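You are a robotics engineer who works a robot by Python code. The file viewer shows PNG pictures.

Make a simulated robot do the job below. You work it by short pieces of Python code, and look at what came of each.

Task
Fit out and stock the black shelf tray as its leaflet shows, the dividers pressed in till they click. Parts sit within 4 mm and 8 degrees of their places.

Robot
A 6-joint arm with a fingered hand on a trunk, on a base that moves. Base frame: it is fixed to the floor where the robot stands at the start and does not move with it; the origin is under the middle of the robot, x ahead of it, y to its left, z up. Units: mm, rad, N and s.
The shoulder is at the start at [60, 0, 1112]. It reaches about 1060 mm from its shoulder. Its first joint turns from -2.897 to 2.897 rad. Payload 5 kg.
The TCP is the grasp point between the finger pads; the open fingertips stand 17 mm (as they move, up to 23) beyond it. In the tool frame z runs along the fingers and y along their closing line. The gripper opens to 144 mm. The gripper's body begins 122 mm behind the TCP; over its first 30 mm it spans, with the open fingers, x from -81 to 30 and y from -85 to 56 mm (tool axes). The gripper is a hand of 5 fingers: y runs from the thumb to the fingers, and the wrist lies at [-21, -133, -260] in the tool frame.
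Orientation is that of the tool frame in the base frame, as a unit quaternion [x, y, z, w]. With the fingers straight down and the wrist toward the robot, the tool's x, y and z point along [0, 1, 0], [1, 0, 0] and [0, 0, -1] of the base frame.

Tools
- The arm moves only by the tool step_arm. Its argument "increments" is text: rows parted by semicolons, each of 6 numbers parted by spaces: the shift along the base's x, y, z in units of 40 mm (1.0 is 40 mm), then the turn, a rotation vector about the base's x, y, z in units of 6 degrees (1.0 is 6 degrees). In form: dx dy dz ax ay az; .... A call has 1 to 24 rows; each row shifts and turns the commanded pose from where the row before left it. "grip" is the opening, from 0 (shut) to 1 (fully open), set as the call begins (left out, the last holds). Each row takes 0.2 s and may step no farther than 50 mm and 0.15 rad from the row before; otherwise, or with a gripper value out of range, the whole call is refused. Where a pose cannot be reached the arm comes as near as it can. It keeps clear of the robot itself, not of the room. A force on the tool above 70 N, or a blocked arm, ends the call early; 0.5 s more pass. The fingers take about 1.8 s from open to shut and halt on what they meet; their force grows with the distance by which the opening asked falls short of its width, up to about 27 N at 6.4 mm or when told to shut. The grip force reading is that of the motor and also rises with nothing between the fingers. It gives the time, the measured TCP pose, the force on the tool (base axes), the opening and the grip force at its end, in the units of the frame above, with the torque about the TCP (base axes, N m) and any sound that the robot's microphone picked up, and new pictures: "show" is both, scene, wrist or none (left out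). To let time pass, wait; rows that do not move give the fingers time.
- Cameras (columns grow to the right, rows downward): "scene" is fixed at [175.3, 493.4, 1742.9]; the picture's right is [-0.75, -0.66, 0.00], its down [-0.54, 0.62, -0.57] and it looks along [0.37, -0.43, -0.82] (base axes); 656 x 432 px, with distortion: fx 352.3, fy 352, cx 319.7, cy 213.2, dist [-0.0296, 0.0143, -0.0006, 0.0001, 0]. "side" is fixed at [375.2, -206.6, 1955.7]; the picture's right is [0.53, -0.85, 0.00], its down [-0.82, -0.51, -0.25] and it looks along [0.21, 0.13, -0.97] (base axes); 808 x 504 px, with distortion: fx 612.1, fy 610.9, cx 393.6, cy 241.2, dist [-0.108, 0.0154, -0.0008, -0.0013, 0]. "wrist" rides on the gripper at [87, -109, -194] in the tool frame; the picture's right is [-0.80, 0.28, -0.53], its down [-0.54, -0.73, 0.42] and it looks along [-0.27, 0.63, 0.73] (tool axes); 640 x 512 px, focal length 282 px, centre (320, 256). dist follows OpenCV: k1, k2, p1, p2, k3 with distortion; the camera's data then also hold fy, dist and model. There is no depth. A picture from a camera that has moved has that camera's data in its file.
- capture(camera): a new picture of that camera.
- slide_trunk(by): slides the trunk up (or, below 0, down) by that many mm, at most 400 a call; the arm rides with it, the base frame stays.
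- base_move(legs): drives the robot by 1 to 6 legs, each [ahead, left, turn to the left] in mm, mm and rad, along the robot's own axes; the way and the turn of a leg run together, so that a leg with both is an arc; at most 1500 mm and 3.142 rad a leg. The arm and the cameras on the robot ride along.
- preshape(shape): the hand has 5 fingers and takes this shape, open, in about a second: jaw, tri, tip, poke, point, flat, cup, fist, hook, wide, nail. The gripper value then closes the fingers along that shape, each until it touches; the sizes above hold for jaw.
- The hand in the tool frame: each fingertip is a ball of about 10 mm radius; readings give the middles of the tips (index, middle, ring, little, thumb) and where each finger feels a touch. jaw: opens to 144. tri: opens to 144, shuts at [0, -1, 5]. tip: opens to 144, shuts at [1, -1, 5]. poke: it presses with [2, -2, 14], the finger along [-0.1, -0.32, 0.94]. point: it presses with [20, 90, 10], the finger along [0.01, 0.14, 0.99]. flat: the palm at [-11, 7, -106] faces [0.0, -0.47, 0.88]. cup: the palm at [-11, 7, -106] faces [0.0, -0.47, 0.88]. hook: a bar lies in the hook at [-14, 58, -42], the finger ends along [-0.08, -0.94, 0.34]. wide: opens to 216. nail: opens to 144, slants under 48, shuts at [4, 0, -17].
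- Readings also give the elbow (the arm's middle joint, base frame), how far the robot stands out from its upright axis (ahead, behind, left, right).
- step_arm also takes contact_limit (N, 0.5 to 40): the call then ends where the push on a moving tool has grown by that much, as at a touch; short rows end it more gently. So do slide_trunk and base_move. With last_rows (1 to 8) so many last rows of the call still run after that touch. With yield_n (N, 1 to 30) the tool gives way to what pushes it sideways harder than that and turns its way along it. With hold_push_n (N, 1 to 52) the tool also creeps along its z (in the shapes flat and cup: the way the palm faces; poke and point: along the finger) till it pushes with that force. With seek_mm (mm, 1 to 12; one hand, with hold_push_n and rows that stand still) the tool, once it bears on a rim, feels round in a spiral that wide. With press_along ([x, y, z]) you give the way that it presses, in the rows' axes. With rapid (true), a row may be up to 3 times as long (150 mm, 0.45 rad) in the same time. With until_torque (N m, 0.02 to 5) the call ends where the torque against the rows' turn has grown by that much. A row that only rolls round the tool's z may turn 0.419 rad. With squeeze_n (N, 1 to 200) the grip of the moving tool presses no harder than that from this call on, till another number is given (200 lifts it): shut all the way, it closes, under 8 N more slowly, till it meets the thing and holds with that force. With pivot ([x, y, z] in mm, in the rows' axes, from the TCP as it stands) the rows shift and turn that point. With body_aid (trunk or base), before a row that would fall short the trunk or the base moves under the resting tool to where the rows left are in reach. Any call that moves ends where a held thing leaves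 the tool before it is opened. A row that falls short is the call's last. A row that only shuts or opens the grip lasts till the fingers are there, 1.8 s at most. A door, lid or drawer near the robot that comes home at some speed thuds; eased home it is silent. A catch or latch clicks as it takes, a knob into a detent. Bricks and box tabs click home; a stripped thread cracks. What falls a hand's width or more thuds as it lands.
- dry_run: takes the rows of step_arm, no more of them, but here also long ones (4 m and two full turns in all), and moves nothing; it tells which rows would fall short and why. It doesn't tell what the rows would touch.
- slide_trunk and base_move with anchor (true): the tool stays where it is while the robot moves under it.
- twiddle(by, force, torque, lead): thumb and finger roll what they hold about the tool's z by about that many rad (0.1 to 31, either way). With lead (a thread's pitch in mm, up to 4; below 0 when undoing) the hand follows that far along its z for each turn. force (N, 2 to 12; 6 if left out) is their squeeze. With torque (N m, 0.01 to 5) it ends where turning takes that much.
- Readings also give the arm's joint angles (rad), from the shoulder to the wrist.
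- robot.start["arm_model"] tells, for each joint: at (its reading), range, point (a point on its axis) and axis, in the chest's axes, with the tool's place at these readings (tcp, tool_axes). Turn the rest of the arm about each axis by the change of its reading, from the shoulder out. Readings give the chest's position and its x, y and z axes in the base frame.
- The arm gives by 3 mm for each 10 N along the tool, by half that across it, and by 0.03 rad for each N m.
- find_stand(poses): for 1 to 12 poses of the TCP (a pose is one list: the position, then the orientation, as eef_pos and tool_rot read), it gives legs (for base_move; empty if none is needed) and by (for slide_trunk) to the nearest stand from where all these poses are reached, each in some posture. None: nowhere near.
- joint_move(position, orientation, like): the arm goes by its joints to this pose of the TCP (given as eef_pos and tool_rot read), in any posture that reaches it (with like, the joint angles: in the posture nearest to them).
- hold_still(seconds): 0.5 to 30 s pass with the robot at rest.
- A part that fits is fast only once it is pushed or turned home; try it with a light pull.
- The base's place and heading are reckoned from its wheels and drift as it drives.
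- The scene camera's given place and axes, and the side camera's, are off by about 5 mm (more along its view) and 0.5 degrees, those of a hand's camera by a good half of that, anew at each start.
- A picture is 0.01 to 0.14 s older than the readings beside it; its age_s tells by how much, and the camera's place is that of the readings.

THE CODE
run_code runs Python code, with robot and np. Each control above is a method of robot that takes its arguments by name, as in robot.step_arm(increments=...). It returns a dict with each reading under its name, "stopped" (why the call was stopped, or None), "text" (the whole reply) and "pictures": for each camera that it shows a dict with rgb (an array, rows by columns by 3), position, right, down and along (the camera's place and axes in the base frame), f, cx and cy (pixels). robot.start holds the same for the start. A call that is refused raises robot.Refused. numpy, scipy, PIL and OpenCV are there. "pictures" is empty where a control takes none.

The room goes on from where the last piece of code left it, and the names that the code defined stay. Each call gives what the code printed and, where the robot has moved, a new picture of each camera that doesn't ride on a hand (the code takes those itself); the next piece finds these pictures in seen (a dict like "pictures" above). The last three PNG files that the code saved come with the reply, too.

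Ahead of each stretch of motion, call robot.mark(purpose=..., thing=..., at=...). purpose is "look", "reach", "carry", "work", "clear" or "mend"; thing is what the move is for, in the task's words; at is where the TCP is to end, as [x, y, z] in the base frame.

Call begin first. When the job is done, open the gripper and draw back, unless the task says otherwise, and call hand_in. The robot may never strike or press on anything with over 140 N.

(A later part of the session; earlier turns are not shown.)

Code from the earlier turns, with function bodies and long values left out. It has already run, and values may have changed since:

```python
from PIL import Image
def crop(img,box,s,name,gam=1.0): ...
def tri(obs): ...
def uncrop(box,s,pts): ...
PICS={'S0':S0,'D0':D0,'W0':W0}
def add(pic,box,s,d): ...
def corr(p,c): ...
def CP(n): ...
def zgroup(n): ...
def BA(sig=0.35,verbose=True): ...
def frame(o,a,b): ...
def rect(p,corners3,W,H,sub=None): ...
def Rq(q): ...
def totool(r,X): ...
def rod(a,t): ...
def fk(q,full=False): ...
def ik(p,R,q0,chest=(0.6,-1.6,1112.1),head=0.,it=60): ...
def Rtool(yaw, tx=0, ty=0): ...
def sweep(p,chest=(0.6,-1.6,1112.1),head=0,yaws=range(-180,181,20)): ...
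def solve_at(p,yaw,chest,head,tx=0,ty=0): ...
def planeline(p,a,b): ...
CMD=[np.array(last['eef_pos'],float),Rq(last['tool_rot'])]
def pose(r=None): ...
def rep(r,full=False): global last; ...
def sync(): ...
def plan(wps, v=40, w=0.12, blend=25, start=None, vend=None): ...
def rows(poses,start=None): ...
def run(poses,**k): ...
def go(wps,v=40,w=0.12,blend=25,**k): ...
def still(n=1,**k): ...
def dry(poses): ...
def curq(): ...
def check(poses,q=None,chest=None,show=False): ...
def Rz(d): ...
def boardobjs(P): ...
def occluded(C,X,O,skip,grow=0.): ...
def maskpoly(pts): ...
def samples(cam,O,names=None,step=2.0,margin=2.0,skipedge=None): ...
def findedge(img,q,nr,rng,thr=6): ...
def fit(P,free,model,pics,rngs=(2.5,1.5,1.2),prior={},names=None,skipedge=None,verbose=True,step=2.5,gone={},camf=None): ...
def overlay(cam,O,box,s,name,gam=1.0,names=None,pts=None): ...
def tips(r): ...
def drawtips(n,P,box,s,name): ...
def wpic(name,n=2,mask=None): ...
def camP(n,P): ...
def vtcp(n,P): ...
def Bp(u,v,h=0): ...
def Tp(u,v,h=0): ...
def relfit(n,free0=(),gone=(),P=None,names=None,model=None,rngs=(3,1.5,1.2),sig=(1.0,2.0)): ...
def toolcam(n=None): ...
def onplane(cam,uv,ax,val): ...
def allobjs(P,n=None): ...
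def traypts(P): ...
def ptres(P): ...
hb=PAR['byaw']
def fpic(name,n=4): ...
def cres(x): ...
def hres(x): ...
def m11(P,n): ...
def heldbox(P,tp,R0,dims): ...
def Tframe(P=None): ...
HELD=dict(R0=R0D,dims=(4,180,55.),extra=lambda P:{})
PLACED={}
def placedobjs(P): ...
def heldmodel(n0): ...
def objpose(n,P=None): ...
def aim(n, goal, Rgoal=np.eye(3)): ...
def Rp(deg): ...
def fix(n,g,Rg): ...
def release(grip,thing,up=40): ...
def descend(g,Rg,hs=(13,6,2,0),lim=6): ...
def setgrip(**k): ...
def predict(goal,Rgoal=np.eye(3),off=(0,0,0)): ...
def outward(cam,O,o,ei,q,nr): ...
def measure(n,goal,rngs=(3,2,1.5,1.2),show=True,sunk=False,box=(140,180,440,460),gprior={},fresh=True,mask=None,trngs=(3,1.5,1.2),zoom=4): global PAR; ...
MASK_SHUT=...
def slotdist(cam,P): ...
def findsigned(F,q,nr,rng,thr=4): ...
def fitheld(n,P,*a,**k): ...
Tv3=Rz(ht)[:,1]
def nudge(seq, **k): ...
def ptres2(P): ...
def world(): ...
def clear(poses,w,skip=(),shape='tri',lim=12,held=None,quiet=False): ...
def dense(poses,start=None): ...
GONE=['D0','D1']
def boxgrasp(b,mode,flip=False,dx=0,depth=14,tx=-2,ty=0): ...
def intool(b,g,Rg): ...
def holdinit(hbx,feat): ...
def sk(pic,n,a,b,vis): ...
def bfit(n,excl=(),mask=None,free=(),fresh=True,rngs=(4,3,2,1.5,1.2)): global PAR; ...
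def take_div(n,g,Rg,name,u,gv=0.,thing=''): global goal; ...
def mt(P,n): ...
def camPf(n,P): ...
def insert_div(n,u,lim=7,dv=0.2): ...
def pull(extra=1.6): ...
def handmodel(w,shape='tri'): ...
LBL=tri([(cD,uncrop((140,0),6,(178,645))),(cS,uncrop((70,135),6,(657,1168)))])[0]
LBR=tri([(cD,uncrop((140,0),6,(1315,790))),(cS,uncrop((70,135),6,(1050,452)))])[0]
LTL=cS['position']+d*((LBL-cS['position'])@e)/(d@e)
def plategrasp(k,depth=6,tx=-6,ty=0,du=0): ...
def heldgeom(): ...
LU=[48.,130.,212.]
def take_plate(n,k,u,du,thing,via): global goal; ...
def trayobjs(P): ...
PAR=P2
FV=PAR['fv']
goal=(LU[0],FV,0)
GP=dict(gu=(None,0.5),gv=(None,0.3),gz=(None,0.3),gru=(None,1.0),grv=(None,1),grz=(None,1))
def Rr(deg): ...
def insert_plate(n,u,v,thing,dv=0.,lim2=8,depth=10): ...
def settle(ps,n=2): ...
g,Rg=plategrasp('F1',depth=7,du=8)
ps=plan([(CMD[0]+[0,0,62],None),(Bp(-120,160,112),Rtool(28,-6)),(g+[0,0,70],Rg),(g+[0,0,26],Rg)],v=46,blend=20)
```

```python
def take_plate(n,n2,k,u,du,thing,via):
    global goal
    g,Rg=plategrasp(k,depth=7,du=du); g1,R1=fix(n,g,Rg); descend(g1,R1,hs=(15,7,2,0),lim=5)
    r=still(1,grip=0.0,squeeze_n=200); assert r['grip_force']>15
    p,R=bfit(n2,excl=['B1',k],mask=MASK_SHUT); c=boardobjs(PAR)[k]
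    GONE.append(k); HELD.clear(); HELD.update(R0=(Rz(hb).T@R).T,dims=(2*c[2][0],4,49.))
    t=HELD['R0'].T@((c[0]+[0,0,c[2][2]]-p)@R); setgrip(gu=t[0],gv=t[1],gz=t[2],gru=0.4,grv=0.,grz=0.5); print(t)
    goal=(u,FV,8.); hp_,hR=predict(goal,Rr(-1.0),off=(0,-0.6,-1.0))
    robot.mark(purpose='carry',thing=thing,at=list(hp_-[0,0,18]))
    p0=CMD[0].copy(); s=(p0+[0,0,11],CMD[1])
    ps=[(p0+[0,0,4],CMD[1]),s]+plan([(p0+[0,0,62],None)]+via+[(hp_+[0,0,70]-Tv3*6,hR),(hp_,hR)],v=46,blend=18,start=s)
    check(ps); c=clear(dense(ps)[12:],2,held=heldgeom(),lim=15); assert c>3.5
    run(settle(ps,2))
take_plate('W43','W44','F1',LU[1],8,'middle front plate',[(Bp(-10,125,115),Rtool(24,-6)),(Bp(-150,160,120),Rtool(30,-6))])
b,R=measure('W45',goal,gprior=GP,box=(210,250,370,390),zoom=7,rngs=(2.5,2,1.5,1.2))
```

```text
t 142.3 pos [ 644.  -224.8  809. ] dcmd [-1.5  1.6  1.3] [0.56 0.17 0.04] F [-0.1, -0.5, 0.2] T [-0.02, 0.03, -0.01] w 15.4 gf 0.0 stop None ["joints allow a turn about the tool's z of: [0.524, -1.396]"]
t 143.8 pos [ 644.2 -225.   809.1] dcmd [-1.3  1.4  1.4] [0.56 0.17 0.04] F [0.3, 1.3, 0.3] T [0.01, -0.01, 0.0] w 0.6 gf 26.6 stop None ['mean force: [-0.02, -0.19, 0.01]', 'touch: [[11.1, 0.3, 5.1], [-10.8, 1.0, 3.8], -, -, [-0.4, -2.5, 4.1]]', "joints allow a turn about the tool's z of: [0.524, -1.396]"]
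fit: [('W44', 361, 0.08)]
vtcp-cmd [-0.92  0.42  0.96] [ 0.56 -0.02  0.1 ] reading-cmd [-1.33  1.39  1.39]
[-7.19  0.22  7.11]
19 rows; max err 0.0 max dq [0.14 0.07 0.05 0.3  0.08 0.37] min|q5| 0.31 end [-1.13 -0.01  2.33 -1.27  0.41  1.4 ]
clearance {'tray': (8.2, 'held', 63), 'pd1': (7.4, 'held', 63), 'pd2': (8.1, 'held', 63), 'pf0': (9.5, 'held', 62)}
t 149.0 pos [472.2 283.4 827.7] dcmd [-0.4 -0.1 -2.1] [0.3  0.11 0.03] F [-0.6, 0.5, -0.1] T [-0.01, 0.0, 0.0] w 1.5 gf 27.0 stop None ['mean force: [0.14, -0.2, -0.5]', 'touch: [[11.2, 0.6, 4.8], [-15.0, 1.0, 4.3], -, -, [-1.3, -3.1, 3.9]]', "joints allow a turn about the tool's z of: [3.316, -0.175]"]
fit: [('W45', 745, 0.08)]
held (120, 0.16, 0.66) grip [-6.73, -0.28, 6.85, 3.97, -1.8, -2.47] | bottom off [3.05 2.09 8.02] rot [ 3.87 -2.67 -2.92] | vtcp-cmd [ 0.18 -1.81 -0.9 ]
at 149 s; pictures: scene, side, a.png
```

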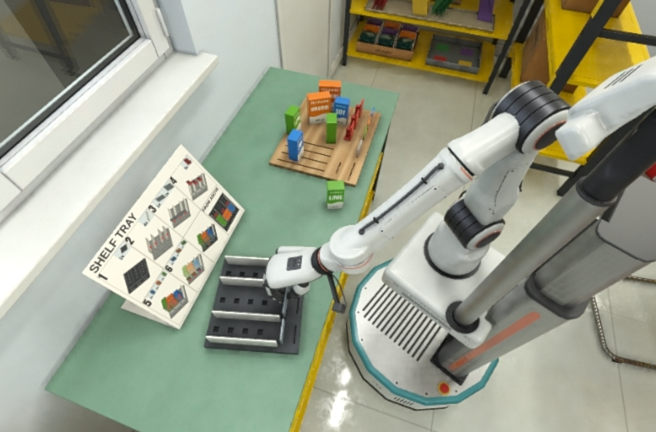

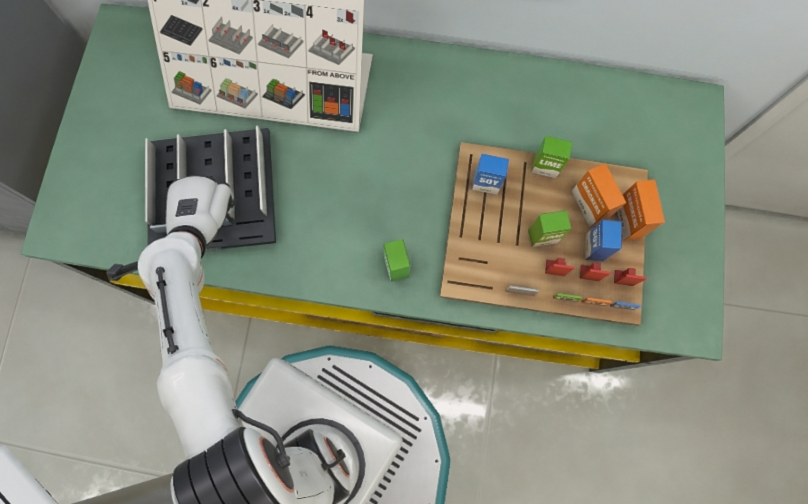

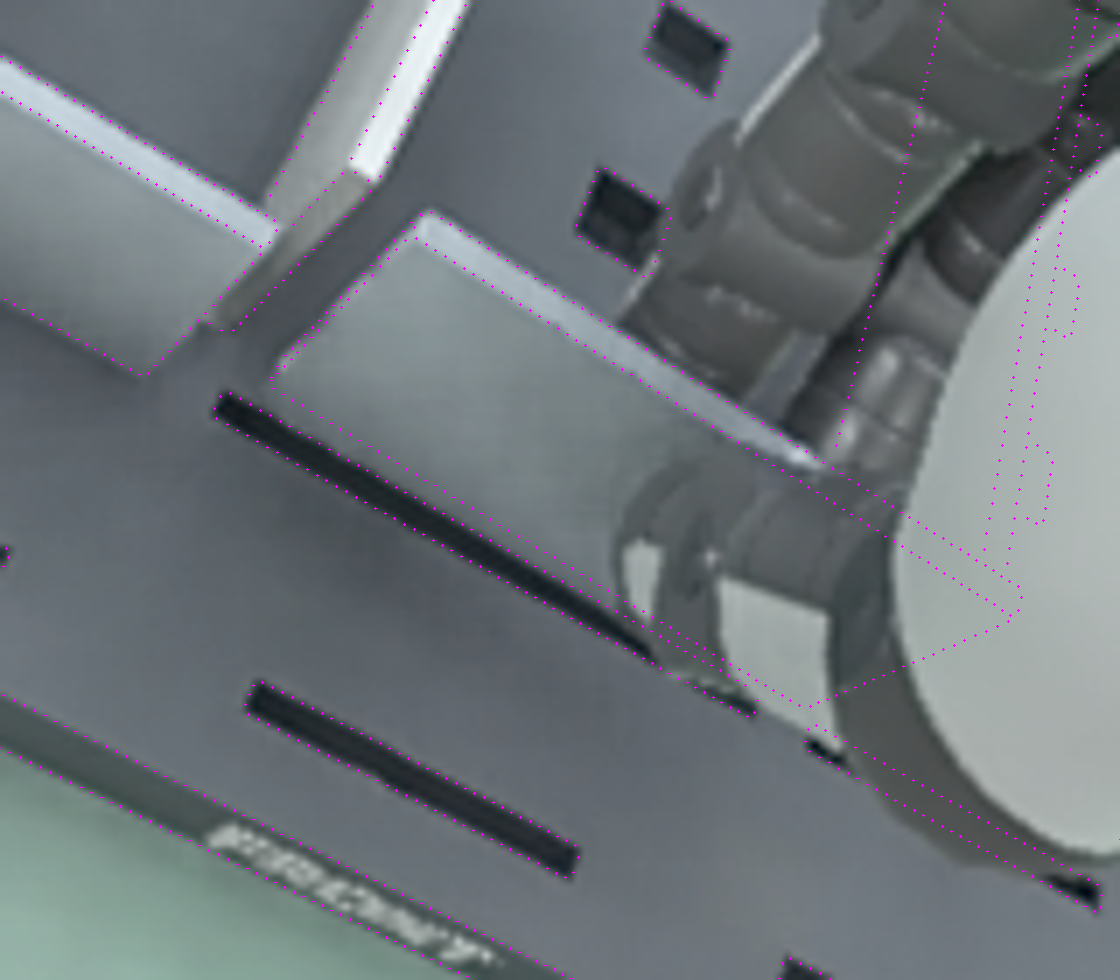

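```python
crop(PICS['W45']['rgb'],(230,270,330,360),12,'b.png',0.6)
for st_ in [(0,-1,-2.5),(-1,0,-3.5),(1,0,-2)]:
    setgrip(gu=-7.19,gv=-0.6,gz=7.11,gru=st_[0],grv=st_[1],grz=st_[2])
    b,R=measure('W45',goal,gprior=dict(GP,gv=(None,0.5)),box=(230,270,330,360),zoom=12,rngs=(1.5,1.2,1.2),fresh=False,trngs=(1.2,))
```

```text
fit: [('W45', 745, 0.08)]
held (106, 0.19, 0.68) grip [-6.84, -0.75, 7.09, 1.37, -1.13, -2.63] | bottom off [ 2.29 -0.57  8.14] rot [ 1.27 -1.99 -3.09] | vtcp-cmd [ 0.18 -1.81 -0.9 ]
fit: [('W45', 731, 0.08)]
held (111, 0.23, 0.64) grip [-6.96, -0.89, 7.24, 1.09, -1.38, -2.9] | bottom off [ 2.38 -0.96  8.29] rot [ 0.99 -2.24 -3.36] | vtcp-cmd [ 0.18 -1.81 -0.89]
fit: [('W45', 745, 0.08)]
held (106, 0.18, 0.68) grip [-6.83, -0.76, 7.09, 1.4, -1.1, -2.62] | bottom off [ 2.27 -0.55  8.14] rot [ 1.3  -1.95 -3.08] | vtcp-cmd [ 0.18 -1.81 -0.9 ]
at 149 s; pictures: b.png, a.png
```

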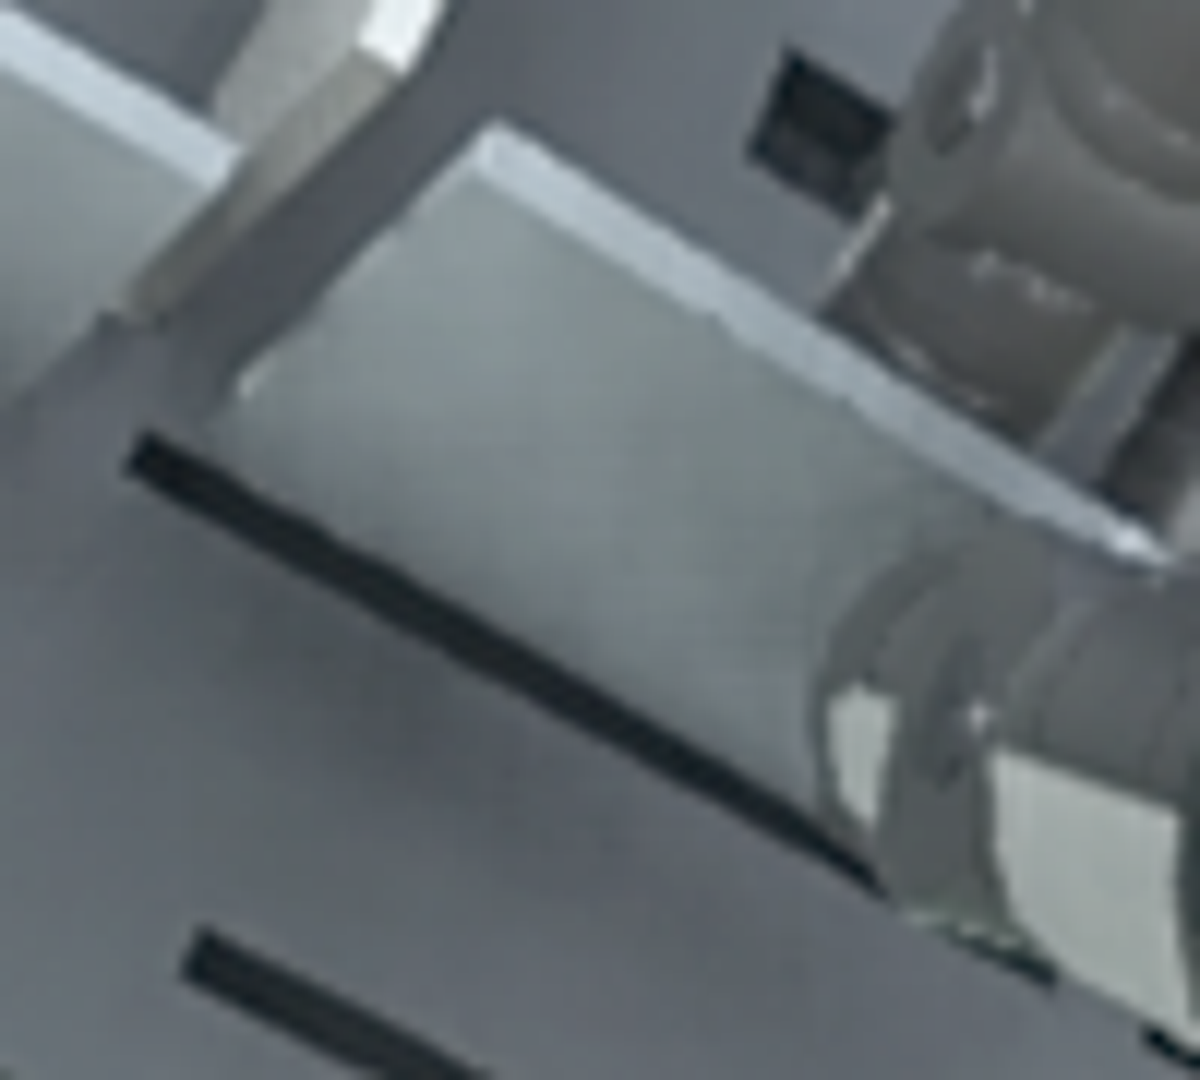

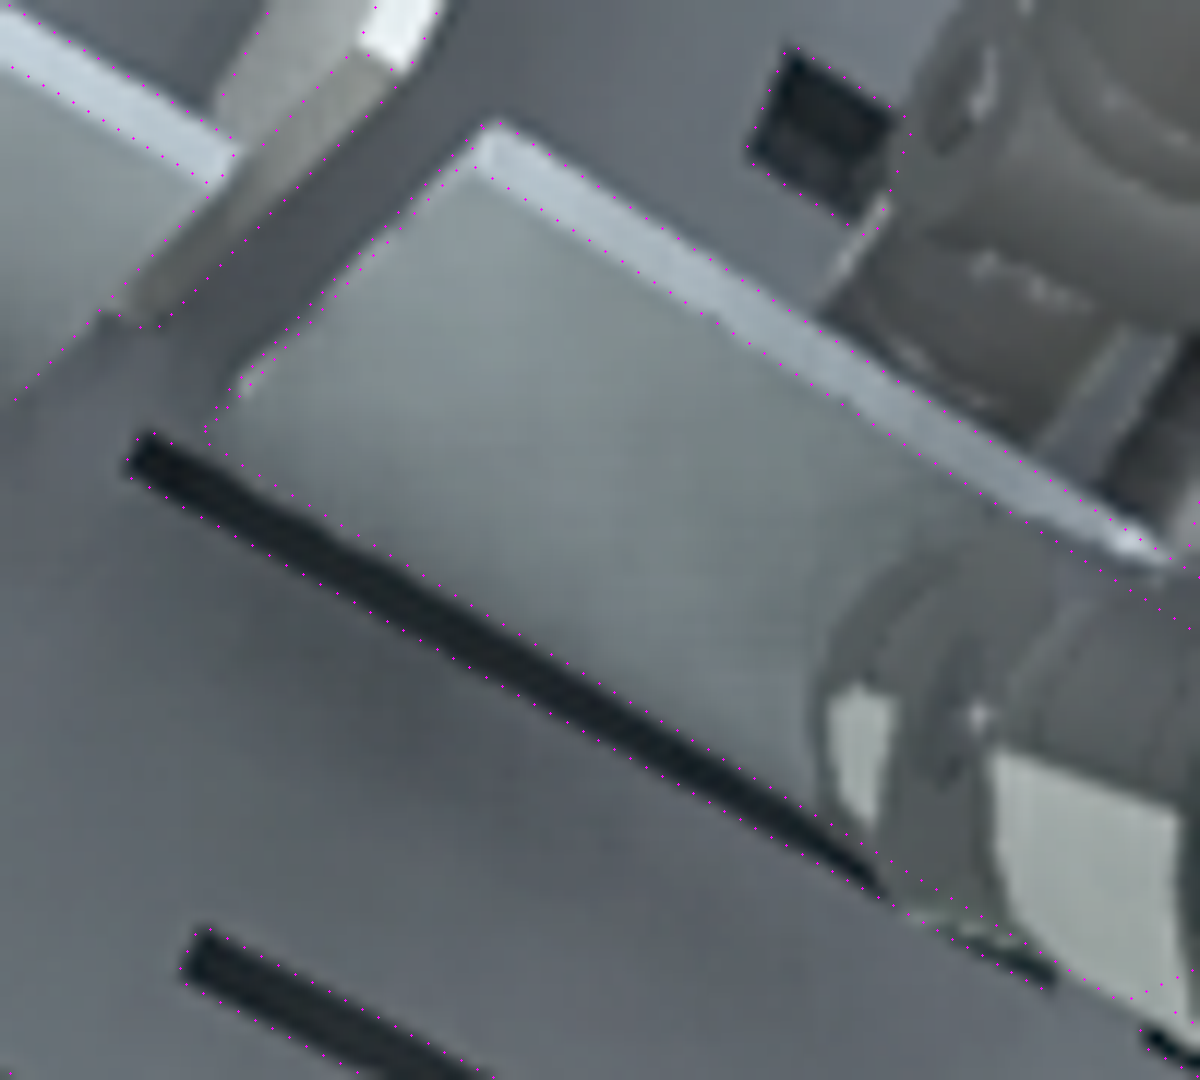

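```python
run([aim('W45',(LU[1],FV,h),Rr(-1.2)) for h in (6,3,3,3)])
b,R=measure('W46',goal,gprior=dict(GP,gv=(None,0.5)),box=(230,270,330,360),zoom=10,rngs=(2,1.5,1.2))
```

```text
t 150.2 pos [472.  286.2 824.5] dcmd [-1.   0.2 -0.1] [ 0.19 -0.09 -0.1 ] F [-0.2, 0.4, -0.6] T [-0.07, 0.01, -0.01] w 1.5 gf 27.5 stop None ['mean force: [0.11, 0.01, -0.19]', 'touch: [[10.9, 0.1, 5.0], [-13.9, 0.5, 3.5], -, -, [-0.7, -3.3, 3.5]]', "joints allow a turn about the tool's z of: [3.491, 0.0]"]
fit: [('W46', 747, 0.08)]
held (148, 0.11, 0.78) grip [-6.86, -0.65, 7.17, 0.82, -0.88, -2.08] | bottom off [-1.13  0.49  3.47] rot [-0.58 -1.11  0.48] | vtcp-cmd [ 0.25 -0.48 -0.49]
at 150 s; pictures: scene, side, a.png
```

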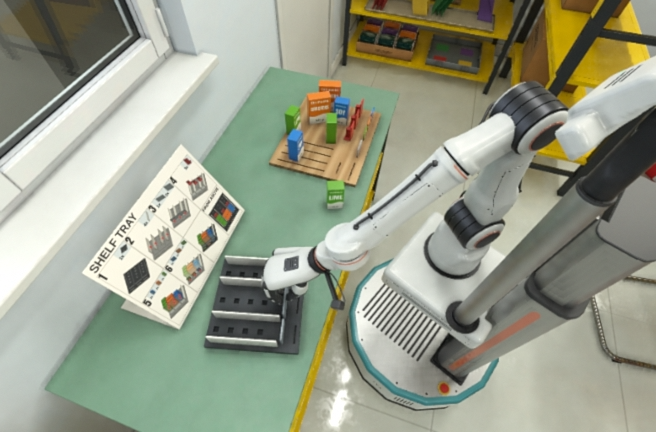

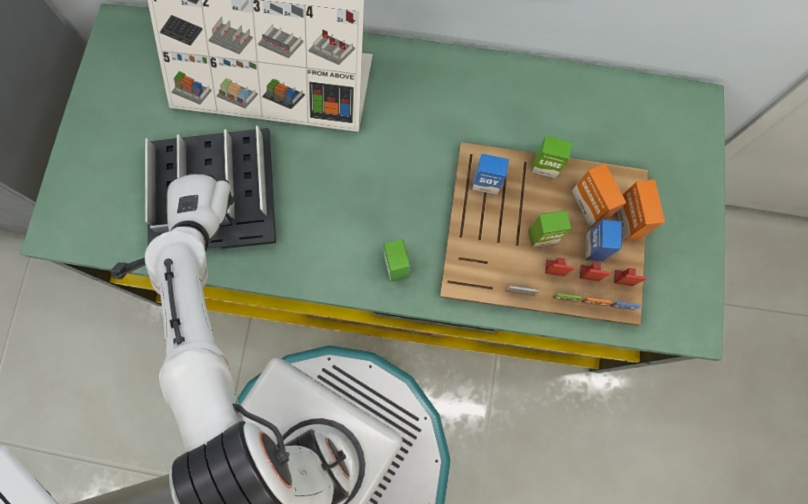

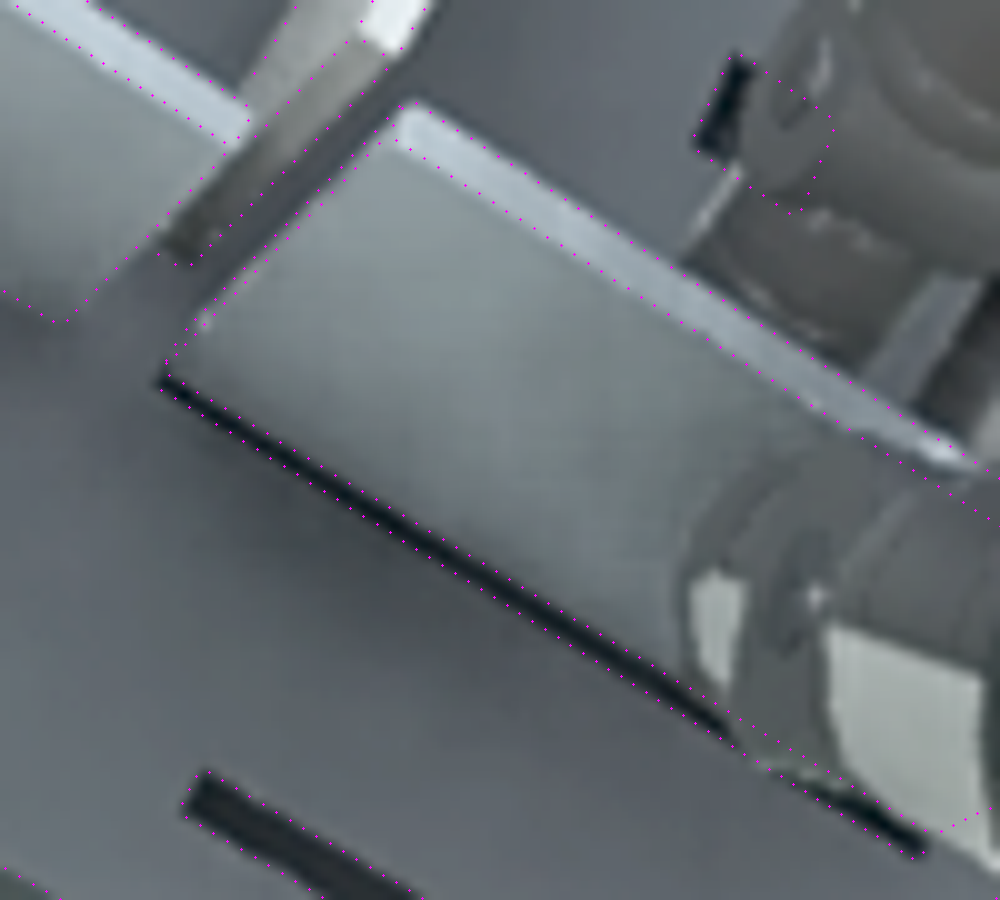

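```python
r=insert_plate('W46',LU[1],FV,'middle front plate',dv=0.0)
b,R=measure('W47',goal,sunk=True,gprior=GP,box=(230,270,330,360),zoom=10,rngs=(2,1.5,1.2))
```

```text
t 151.5 pos [472.7 285.6 817.9] dcmd [-0.7  1.7 -0.1] [ 0.19  0.16 -0.19] F [-0.8, -0.8, -0.2] T [0.01, 0.01, 0.0] w 1.5 gf 27.0 stop None ['touch: [[11.2, 0.6, 5.1], [-14.8, 0.4, 3.9], -, -, [-1.1, -2.9, 3.9]]', "joints allow a turn about the tool's z of: [3.491, -0.175]"]
t 153.2 pos [472.4 285.3 810.6] dcmd [-1.   1.4  4.1] [ 0.19  0.16 -0.19] F [0.9, -0.4, -0.3] T [-0.05, 0.02, -0.03] w 1.8 gf 27.3 stop stopped in row 5: the force on the tool changed by as much as was asked; the commanded pose now lies on the row's line, as far along as the tool got ['touch: [[11.3, 0.6, 4.4], [-13.6, 1.0, 4.5], -, -, [-0.8, -3.1, 4.0]]', "joints allow a turn about the tool's z of: [3.491, -0.175]", "stopped in row 5: the force on the tool changed by as much as was asked; the commanded pose now lies on the row's line, as far along as the tool got"]
fit: [('W47', 710, 0.08)]
held (91, 0.14, 0.7) grip [-6.67, -0.58, 7.25, 2.2, -2.1, -2.7] | bottom off [ 0.64  1.21 -9.88] rot [ 1.18 -1.17 -0.72] | vtcp-cmd [ 0.96 -1.41 -0.1 ]
at 153 s; pictures: scene, side, a.png
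```

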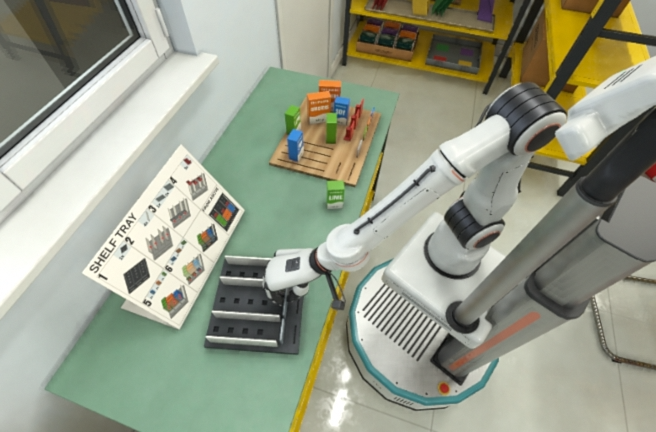

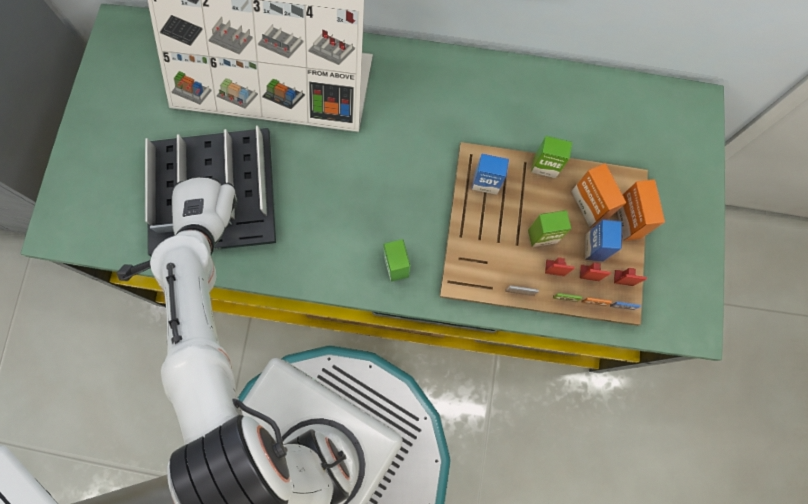

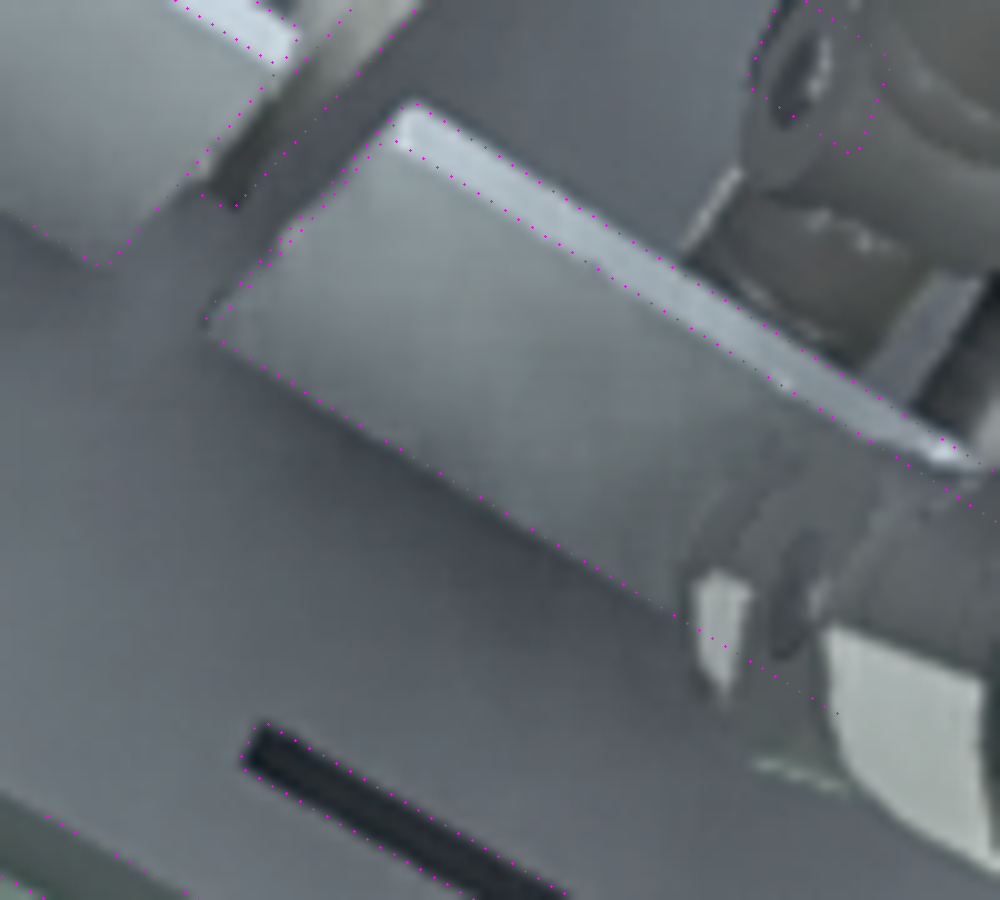

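```python
PLACED['pf1']=(LU[1],FV,87.5,4,39.3)
release(0.09,'middle front plate')
g,Rg=plategrasp('F2',depth=7,du=5)
robot.mark(purpose='reach',thing='right front plate',at=list(g))
ps=plan([(CMD[0]+[0,0,62],None),(Bp(-130,155,112),Rtool(29,-6)),(g+[0,0,70],Rg),(g+[0,0,26],Rg)],v=46,blend=20); check(ps); assert clear(dense(ps)[8:],13,skip=['F2'],lim=20)>5
run(settle(ps,1)); bfit('W48',excl=['B1']); overlay(camP('W48',PAR),world(),(100,100,440,480),3,'a.png')
# leaflet panel, straightened from earlier pictures
ims=[]
for n in ['W31','W25','W11']:
    ims.append(rect(camP(n,PAR),(LTL,LTL+LBR-LBL,LBL),600,700,sub=((0.72,1.0),(0.54,1.0))))
Image.fromarray((255*(np.hstack(ims)/255.)**0.7).astype(np.uint8)).save('b.png')
```

```text
t 154.7 pos [472.4 285.2 810.5] dcmd [ 0.  -0.1 -0.1] [0. 0. 0.] F [0.1, -0.4, 0.9] T [0.03, 0.01, -0.02] w 13.1 gf 0.1 stop None ['mean force: [0.08, -0.11, 0.22]', "joints allow a turn about the tool's z of: [3.491, -0.175]"]
19 rows; max err 0.0 max dq [0.12 0.07 0.06 0.28 0.08 0.34] min|q5| 0.27 end [ 0.62  0.13  2.15  0.84  0.84 -2.03]
clearance {'P0': (17.2, 'middle1', 67)}
t 159.6 pos [ 684.3 -312.8  836.8] dcmd [1.3 3.1 2. ] [ 0.22 -0.16  0.08] F [-0.2, 0.3, 0.3] T [-0.02, 0.0, -0.04] w 12.2 gf 0.1 stop None ["joints allow a turn about the tool's z of: [0.524, -1.222]"]
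fit: [('W48', 452, 0.11)]
vtcp-cmd [1.92 2.85 2.2 ] [ 0.17 -0.19  0.17] reading-cmd [1.29 3.13 2.02]
at 160 s; pictures: scene, side, a.png, b.png
```

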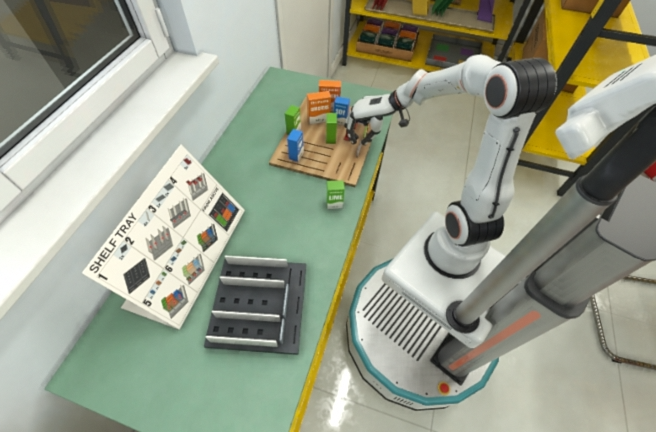

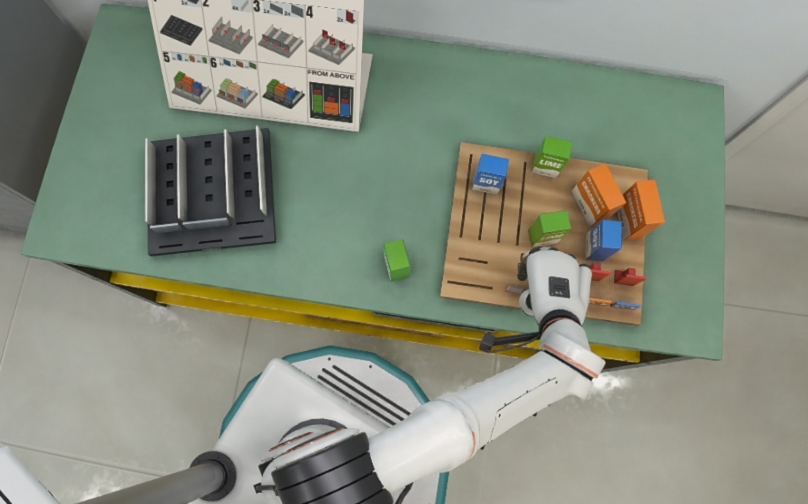

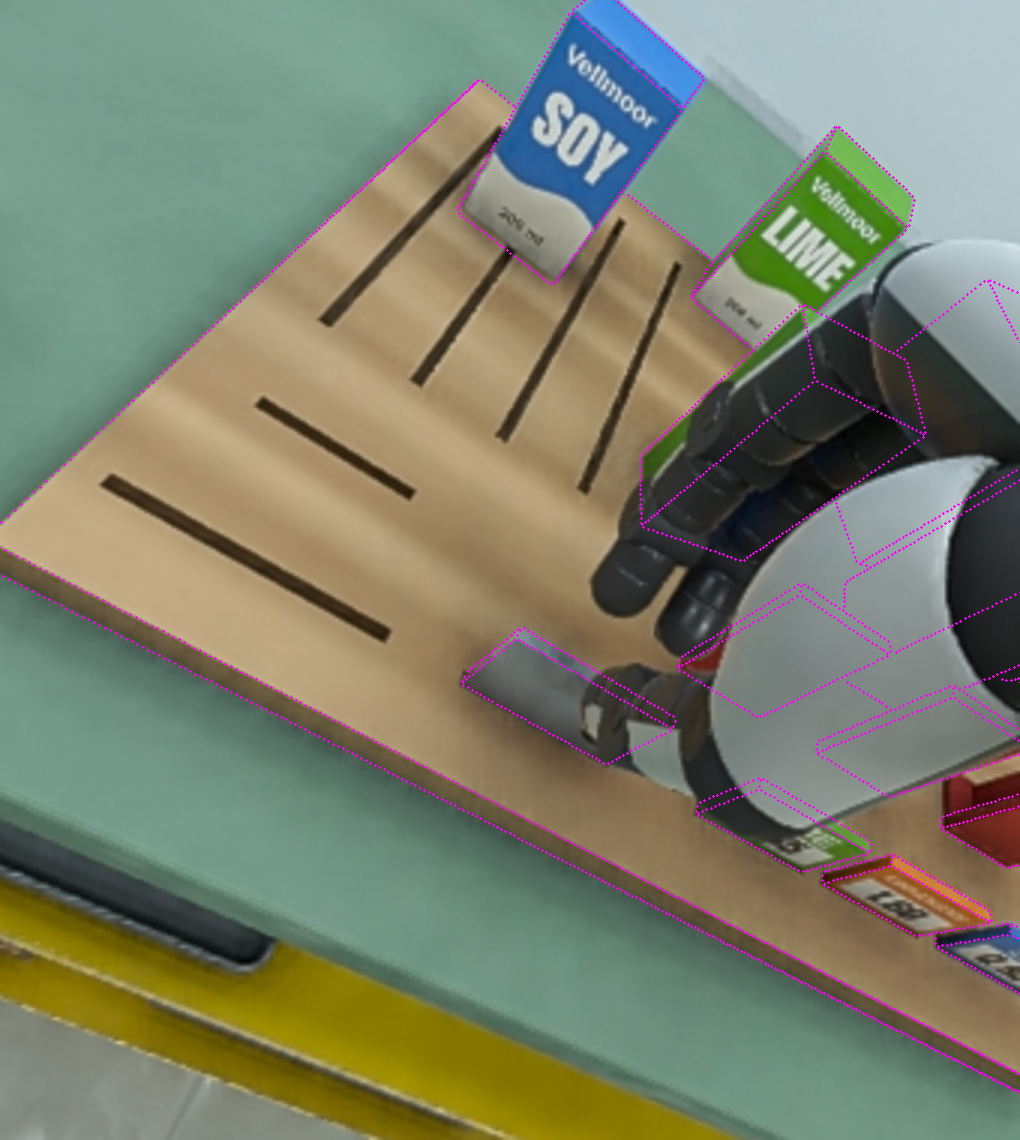

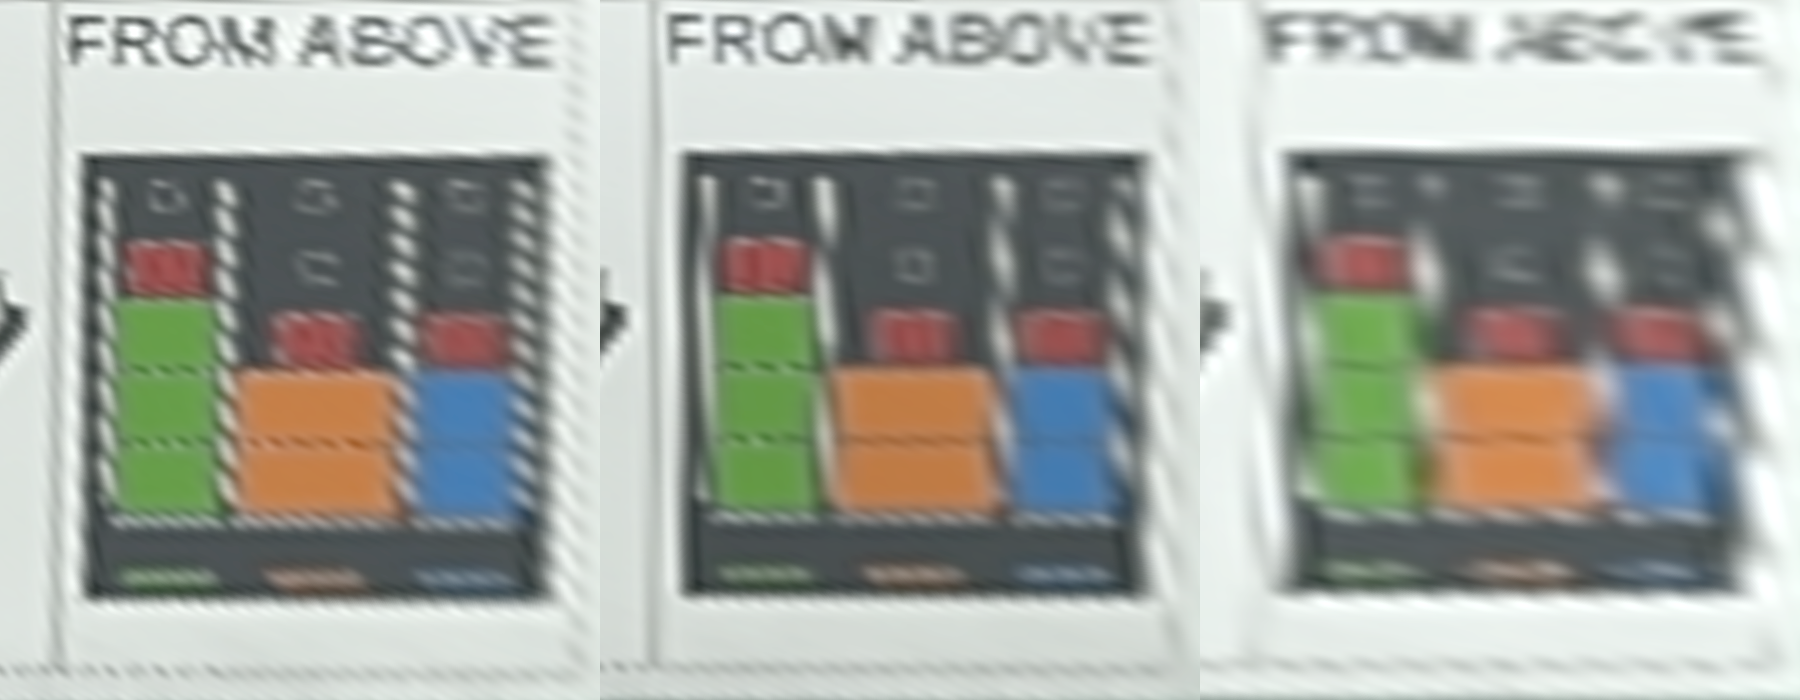

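```python
take_plate('W48','W49','F2',LU[2],5,'right front plate',[(Bp(10,115,112),Rtool(24,-6)),(Bp(-150,155,120),Rtool(30,-6))])
b,R=measure('W50',goal,gprior=dict(GP,gv=(None,0.5)),box=(230,270,330,360),zoom=10,rngs=(2,1.5,1.2,1.2))
```

```text
t 161.2 pos [ 681.2 -317.5  805.1] dcmd [ 0.1  1.3 -1.5] [0.13 0.1  0.3 ] F [0.7, 0.6, 0.2] T [0.01, 0.01, -0.01] w 12.2 gf 0.1 stop None ["joints allow a turn about the tool's z of: [0.698, -1.222]"]
t 162.3 pos [ 681.1 -317.   805.4] dcmd [ 0.   1.8 -1.2] [0.1  0.25 0.4 ] F [0.3, -0.2, -0.4] T [-0.02, -0.02, 0.0] w 0.2 gf 26.9 stop None ['mean force: [0.27, -0.12, 0.27]', 'touch: [[11.3, 2.0, 5.1], [-12.2, 2.3, 4.6], -, -, [-0.6, -1.4, 4.5]]', "joints allow a turn about the tool's z of: [0.698, -1.222]"]
fit: [('W49', 493, 0.11)]
vtcp-cmd [ 0.73  0.66 -0.48] [-0.   -0.    0.35] reading-cmd [ 0.01  1.78 -1.18]
[-6.55  1.65  9.68]
19 rows; max err 0.0 max dq [0.13 0.07 0.05 0.28 0.09 0.34] min|q5| 0.24 end [-0.91 -0.08  2.41 -1.18  0.24  1.23]
clearance {'tray': (8.5, 'held', 63), 'pd2': (7.3, 'held', 63), 'pd3': (2.7, 'middle0', 63), 'pf1': (9.4, 'held', 63)}
Traceback (most recent call last):
  File "code80", line 2, in <module>
    take_plate('W48','W49','F2',LU[2],5,'right front plate',[(Bp(10,115,112),Rtool(24,-6)),(Bp(-150,155,120),Rtool(30,-6))])
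    ~~~~~~~~~~^^^^^^^^^^^^^^^^^^^^^^^^^^^^^^^^^^^^^^^^^^^^^^^^^^^^^^^^^^^^^^^^^^^^^^^^^^^^^^^^^^^^^^^^^^^^^^^^^^^^^^^^^^^^^^
  File "code75", line 13, in take_plate
    check(ps); c=clear(dense(ps)[12:],2,held=heldgeom(),lim=15); assert c>3.5
                                                                        ^^^^^
AssertionError
at 162 s; pictures: scene, side
```

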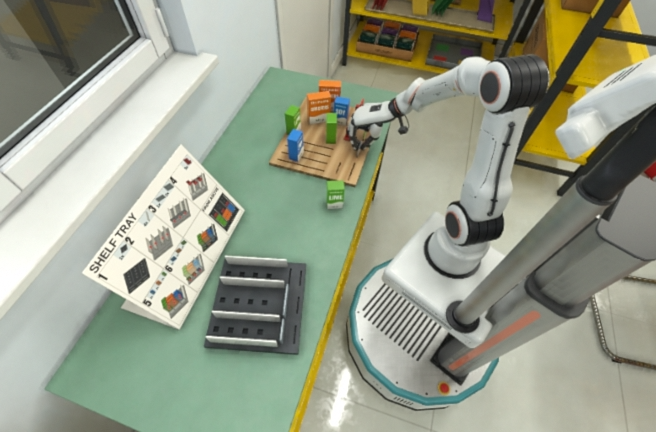

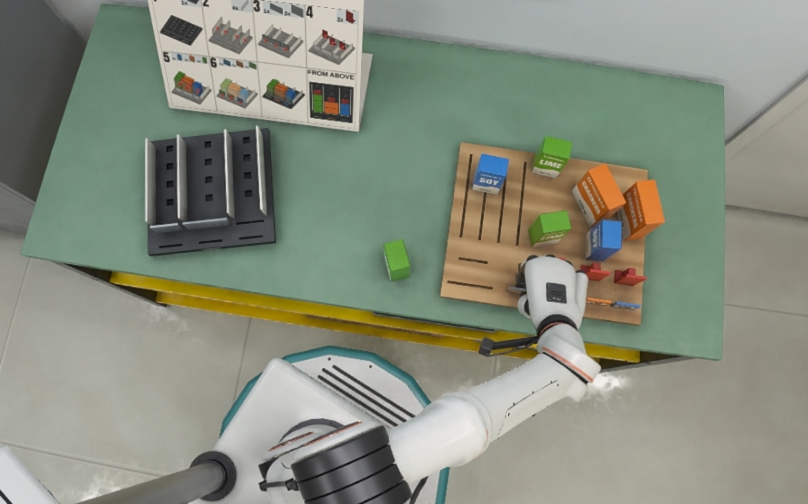

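```python
setgrip(gv=0.1)
goal=(LU[2],FV,7.); hp_,hR=predict(goal,Rr(-1.0),off=(0,-0.6,-0.8))
p0=CMD[0].copy(); s=(p0+[0,0,11],CMD[1])
ps=[(p0+[0,0,4],CMD[1]),s]+plan([(p0+[0,0,62],None),(Bp(10,115,112),Rtool(24,-6)),(Bp(-150,155,120),Rtool(30,-6)),(hp_+[0,0,70]-Tv3*6,hR),(hp_,hR)],v=46,blend=18,start=s)
run(settle(ps,2))
b,R=measure('W50',goal,gprior=dict(GP,gv=(None,0.5)),box=(230,270,330,360),zoom=10,rngs=(2,1.5,1.2,1.2))
```

```text
t 167.3 pos [523.9 219.3 823.1] dcmd [ 1.5  0.2 -2.9] [-0.01 -0.34 -0.14] F [0.7, -0.6, 0.2] T [0.02, 0.01, 0.01] w 0.2 gf 26.5 stop None ['mean force: [0.28, 0.2, -0.38]', 'touch: [[12.8, 1.9, 6.0], [-12.3, 2.3, 5.2], -, -, [-0.3, -1.8, 5.0]]', "joints allow a turn about the tool's z of: [3.491, 0.0]"]
fit: [('W50', 813, 0.08)]
held (76, 0.06, 0.95) grip [-6.47, 0.43, 9.79, 1.93, 0.47, -1.04] | bottom off [1.28 3.9  5.44] rot [ 1.83 -0.77 -1.59] | vtcp-cmd [ 2.49 -0.47 -2.47]
at 167 s; pictures: scene, side, a.png
```

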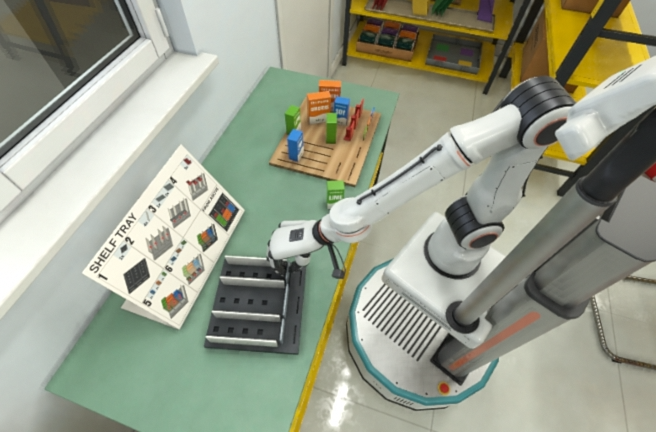

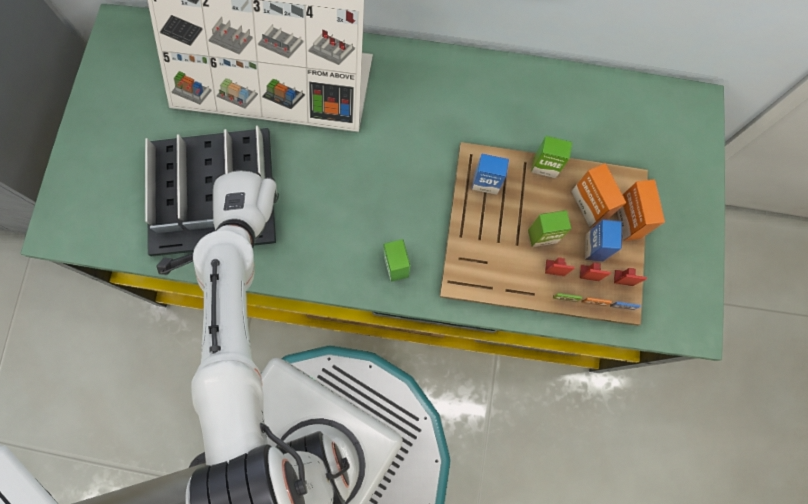

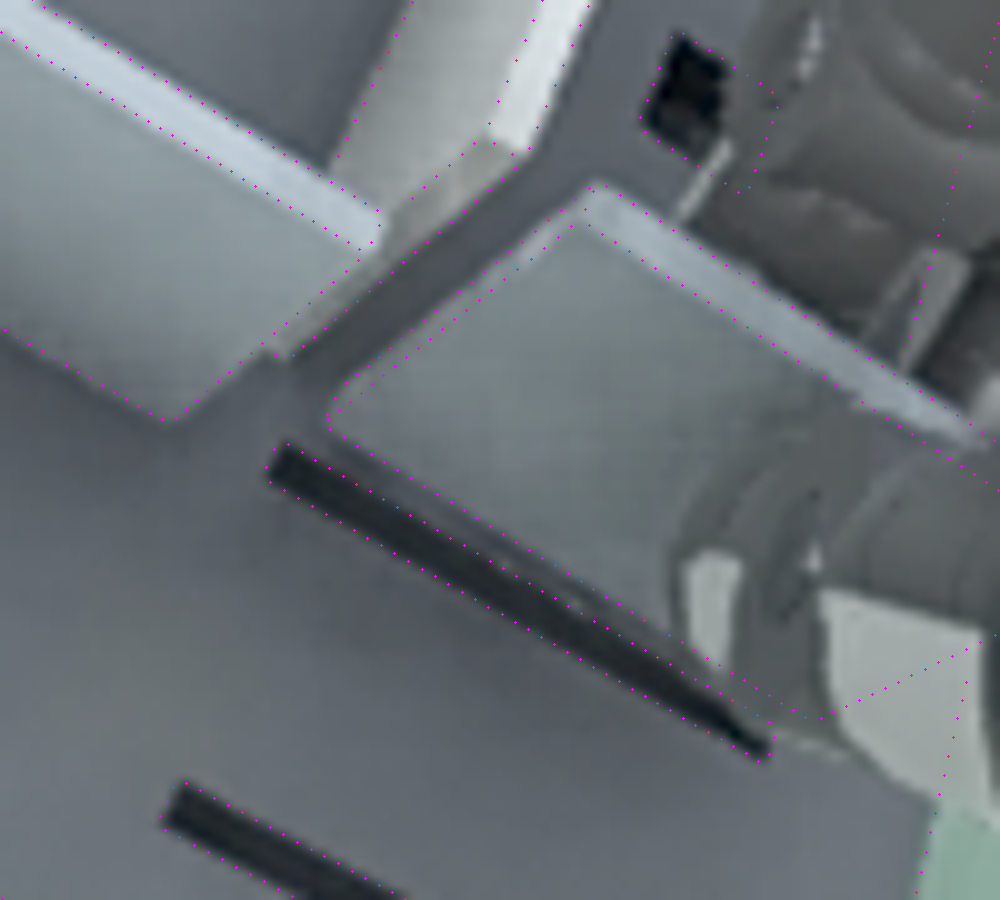

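```python
import inspect
robot.mark(purpose='carry',thing='right front plate',at=list(aim('W50',(LU[2],FV,3),Rr(-1.2))[0]))
run([aim('W50',(LU[2],FV,h),Rr(-1.2)) for h in (4.5,3,3,3)])
measure('W51',goal,gprior=dict(GP,gv=(None,0.5)),box=(230,270,330,360),zoom=10,rngs=(2,1.5,1.2))
```

```text
t 168.3 pos [518.9 219.  822.8] dcmd [-0.6  0.2 -0.8] [ 0.25 -0.26  0.16] F [-0.6, -0.1, -0.7] T [0.02, 0.03, 0.0] w 0.2 gf 27.2 stop None ['mean force: [-0.11, 0.17, 0.03]', 'touch: [[12.1, 2.9, 4.5], [-13.1, 2.2, 5.3], -, -, [0.8, -2.1, 5.2]]', "joints allow a turn about the tool's z of: [3.491, 0.0]"]
fit: [('W51', 774, 0.08)]
held (51, 0.08, 0.94) grip [-6.4, 0.26, 9.79, 2.59, 0.2, -1.71] | bottom off [-0.83 -2.18  4.79] rot [ 0.62 -1.21 -0.39] | vtcp-cmd [-0.09 -1.25 -0.71]
at 168 s; pictures: scene, side, a.png
```

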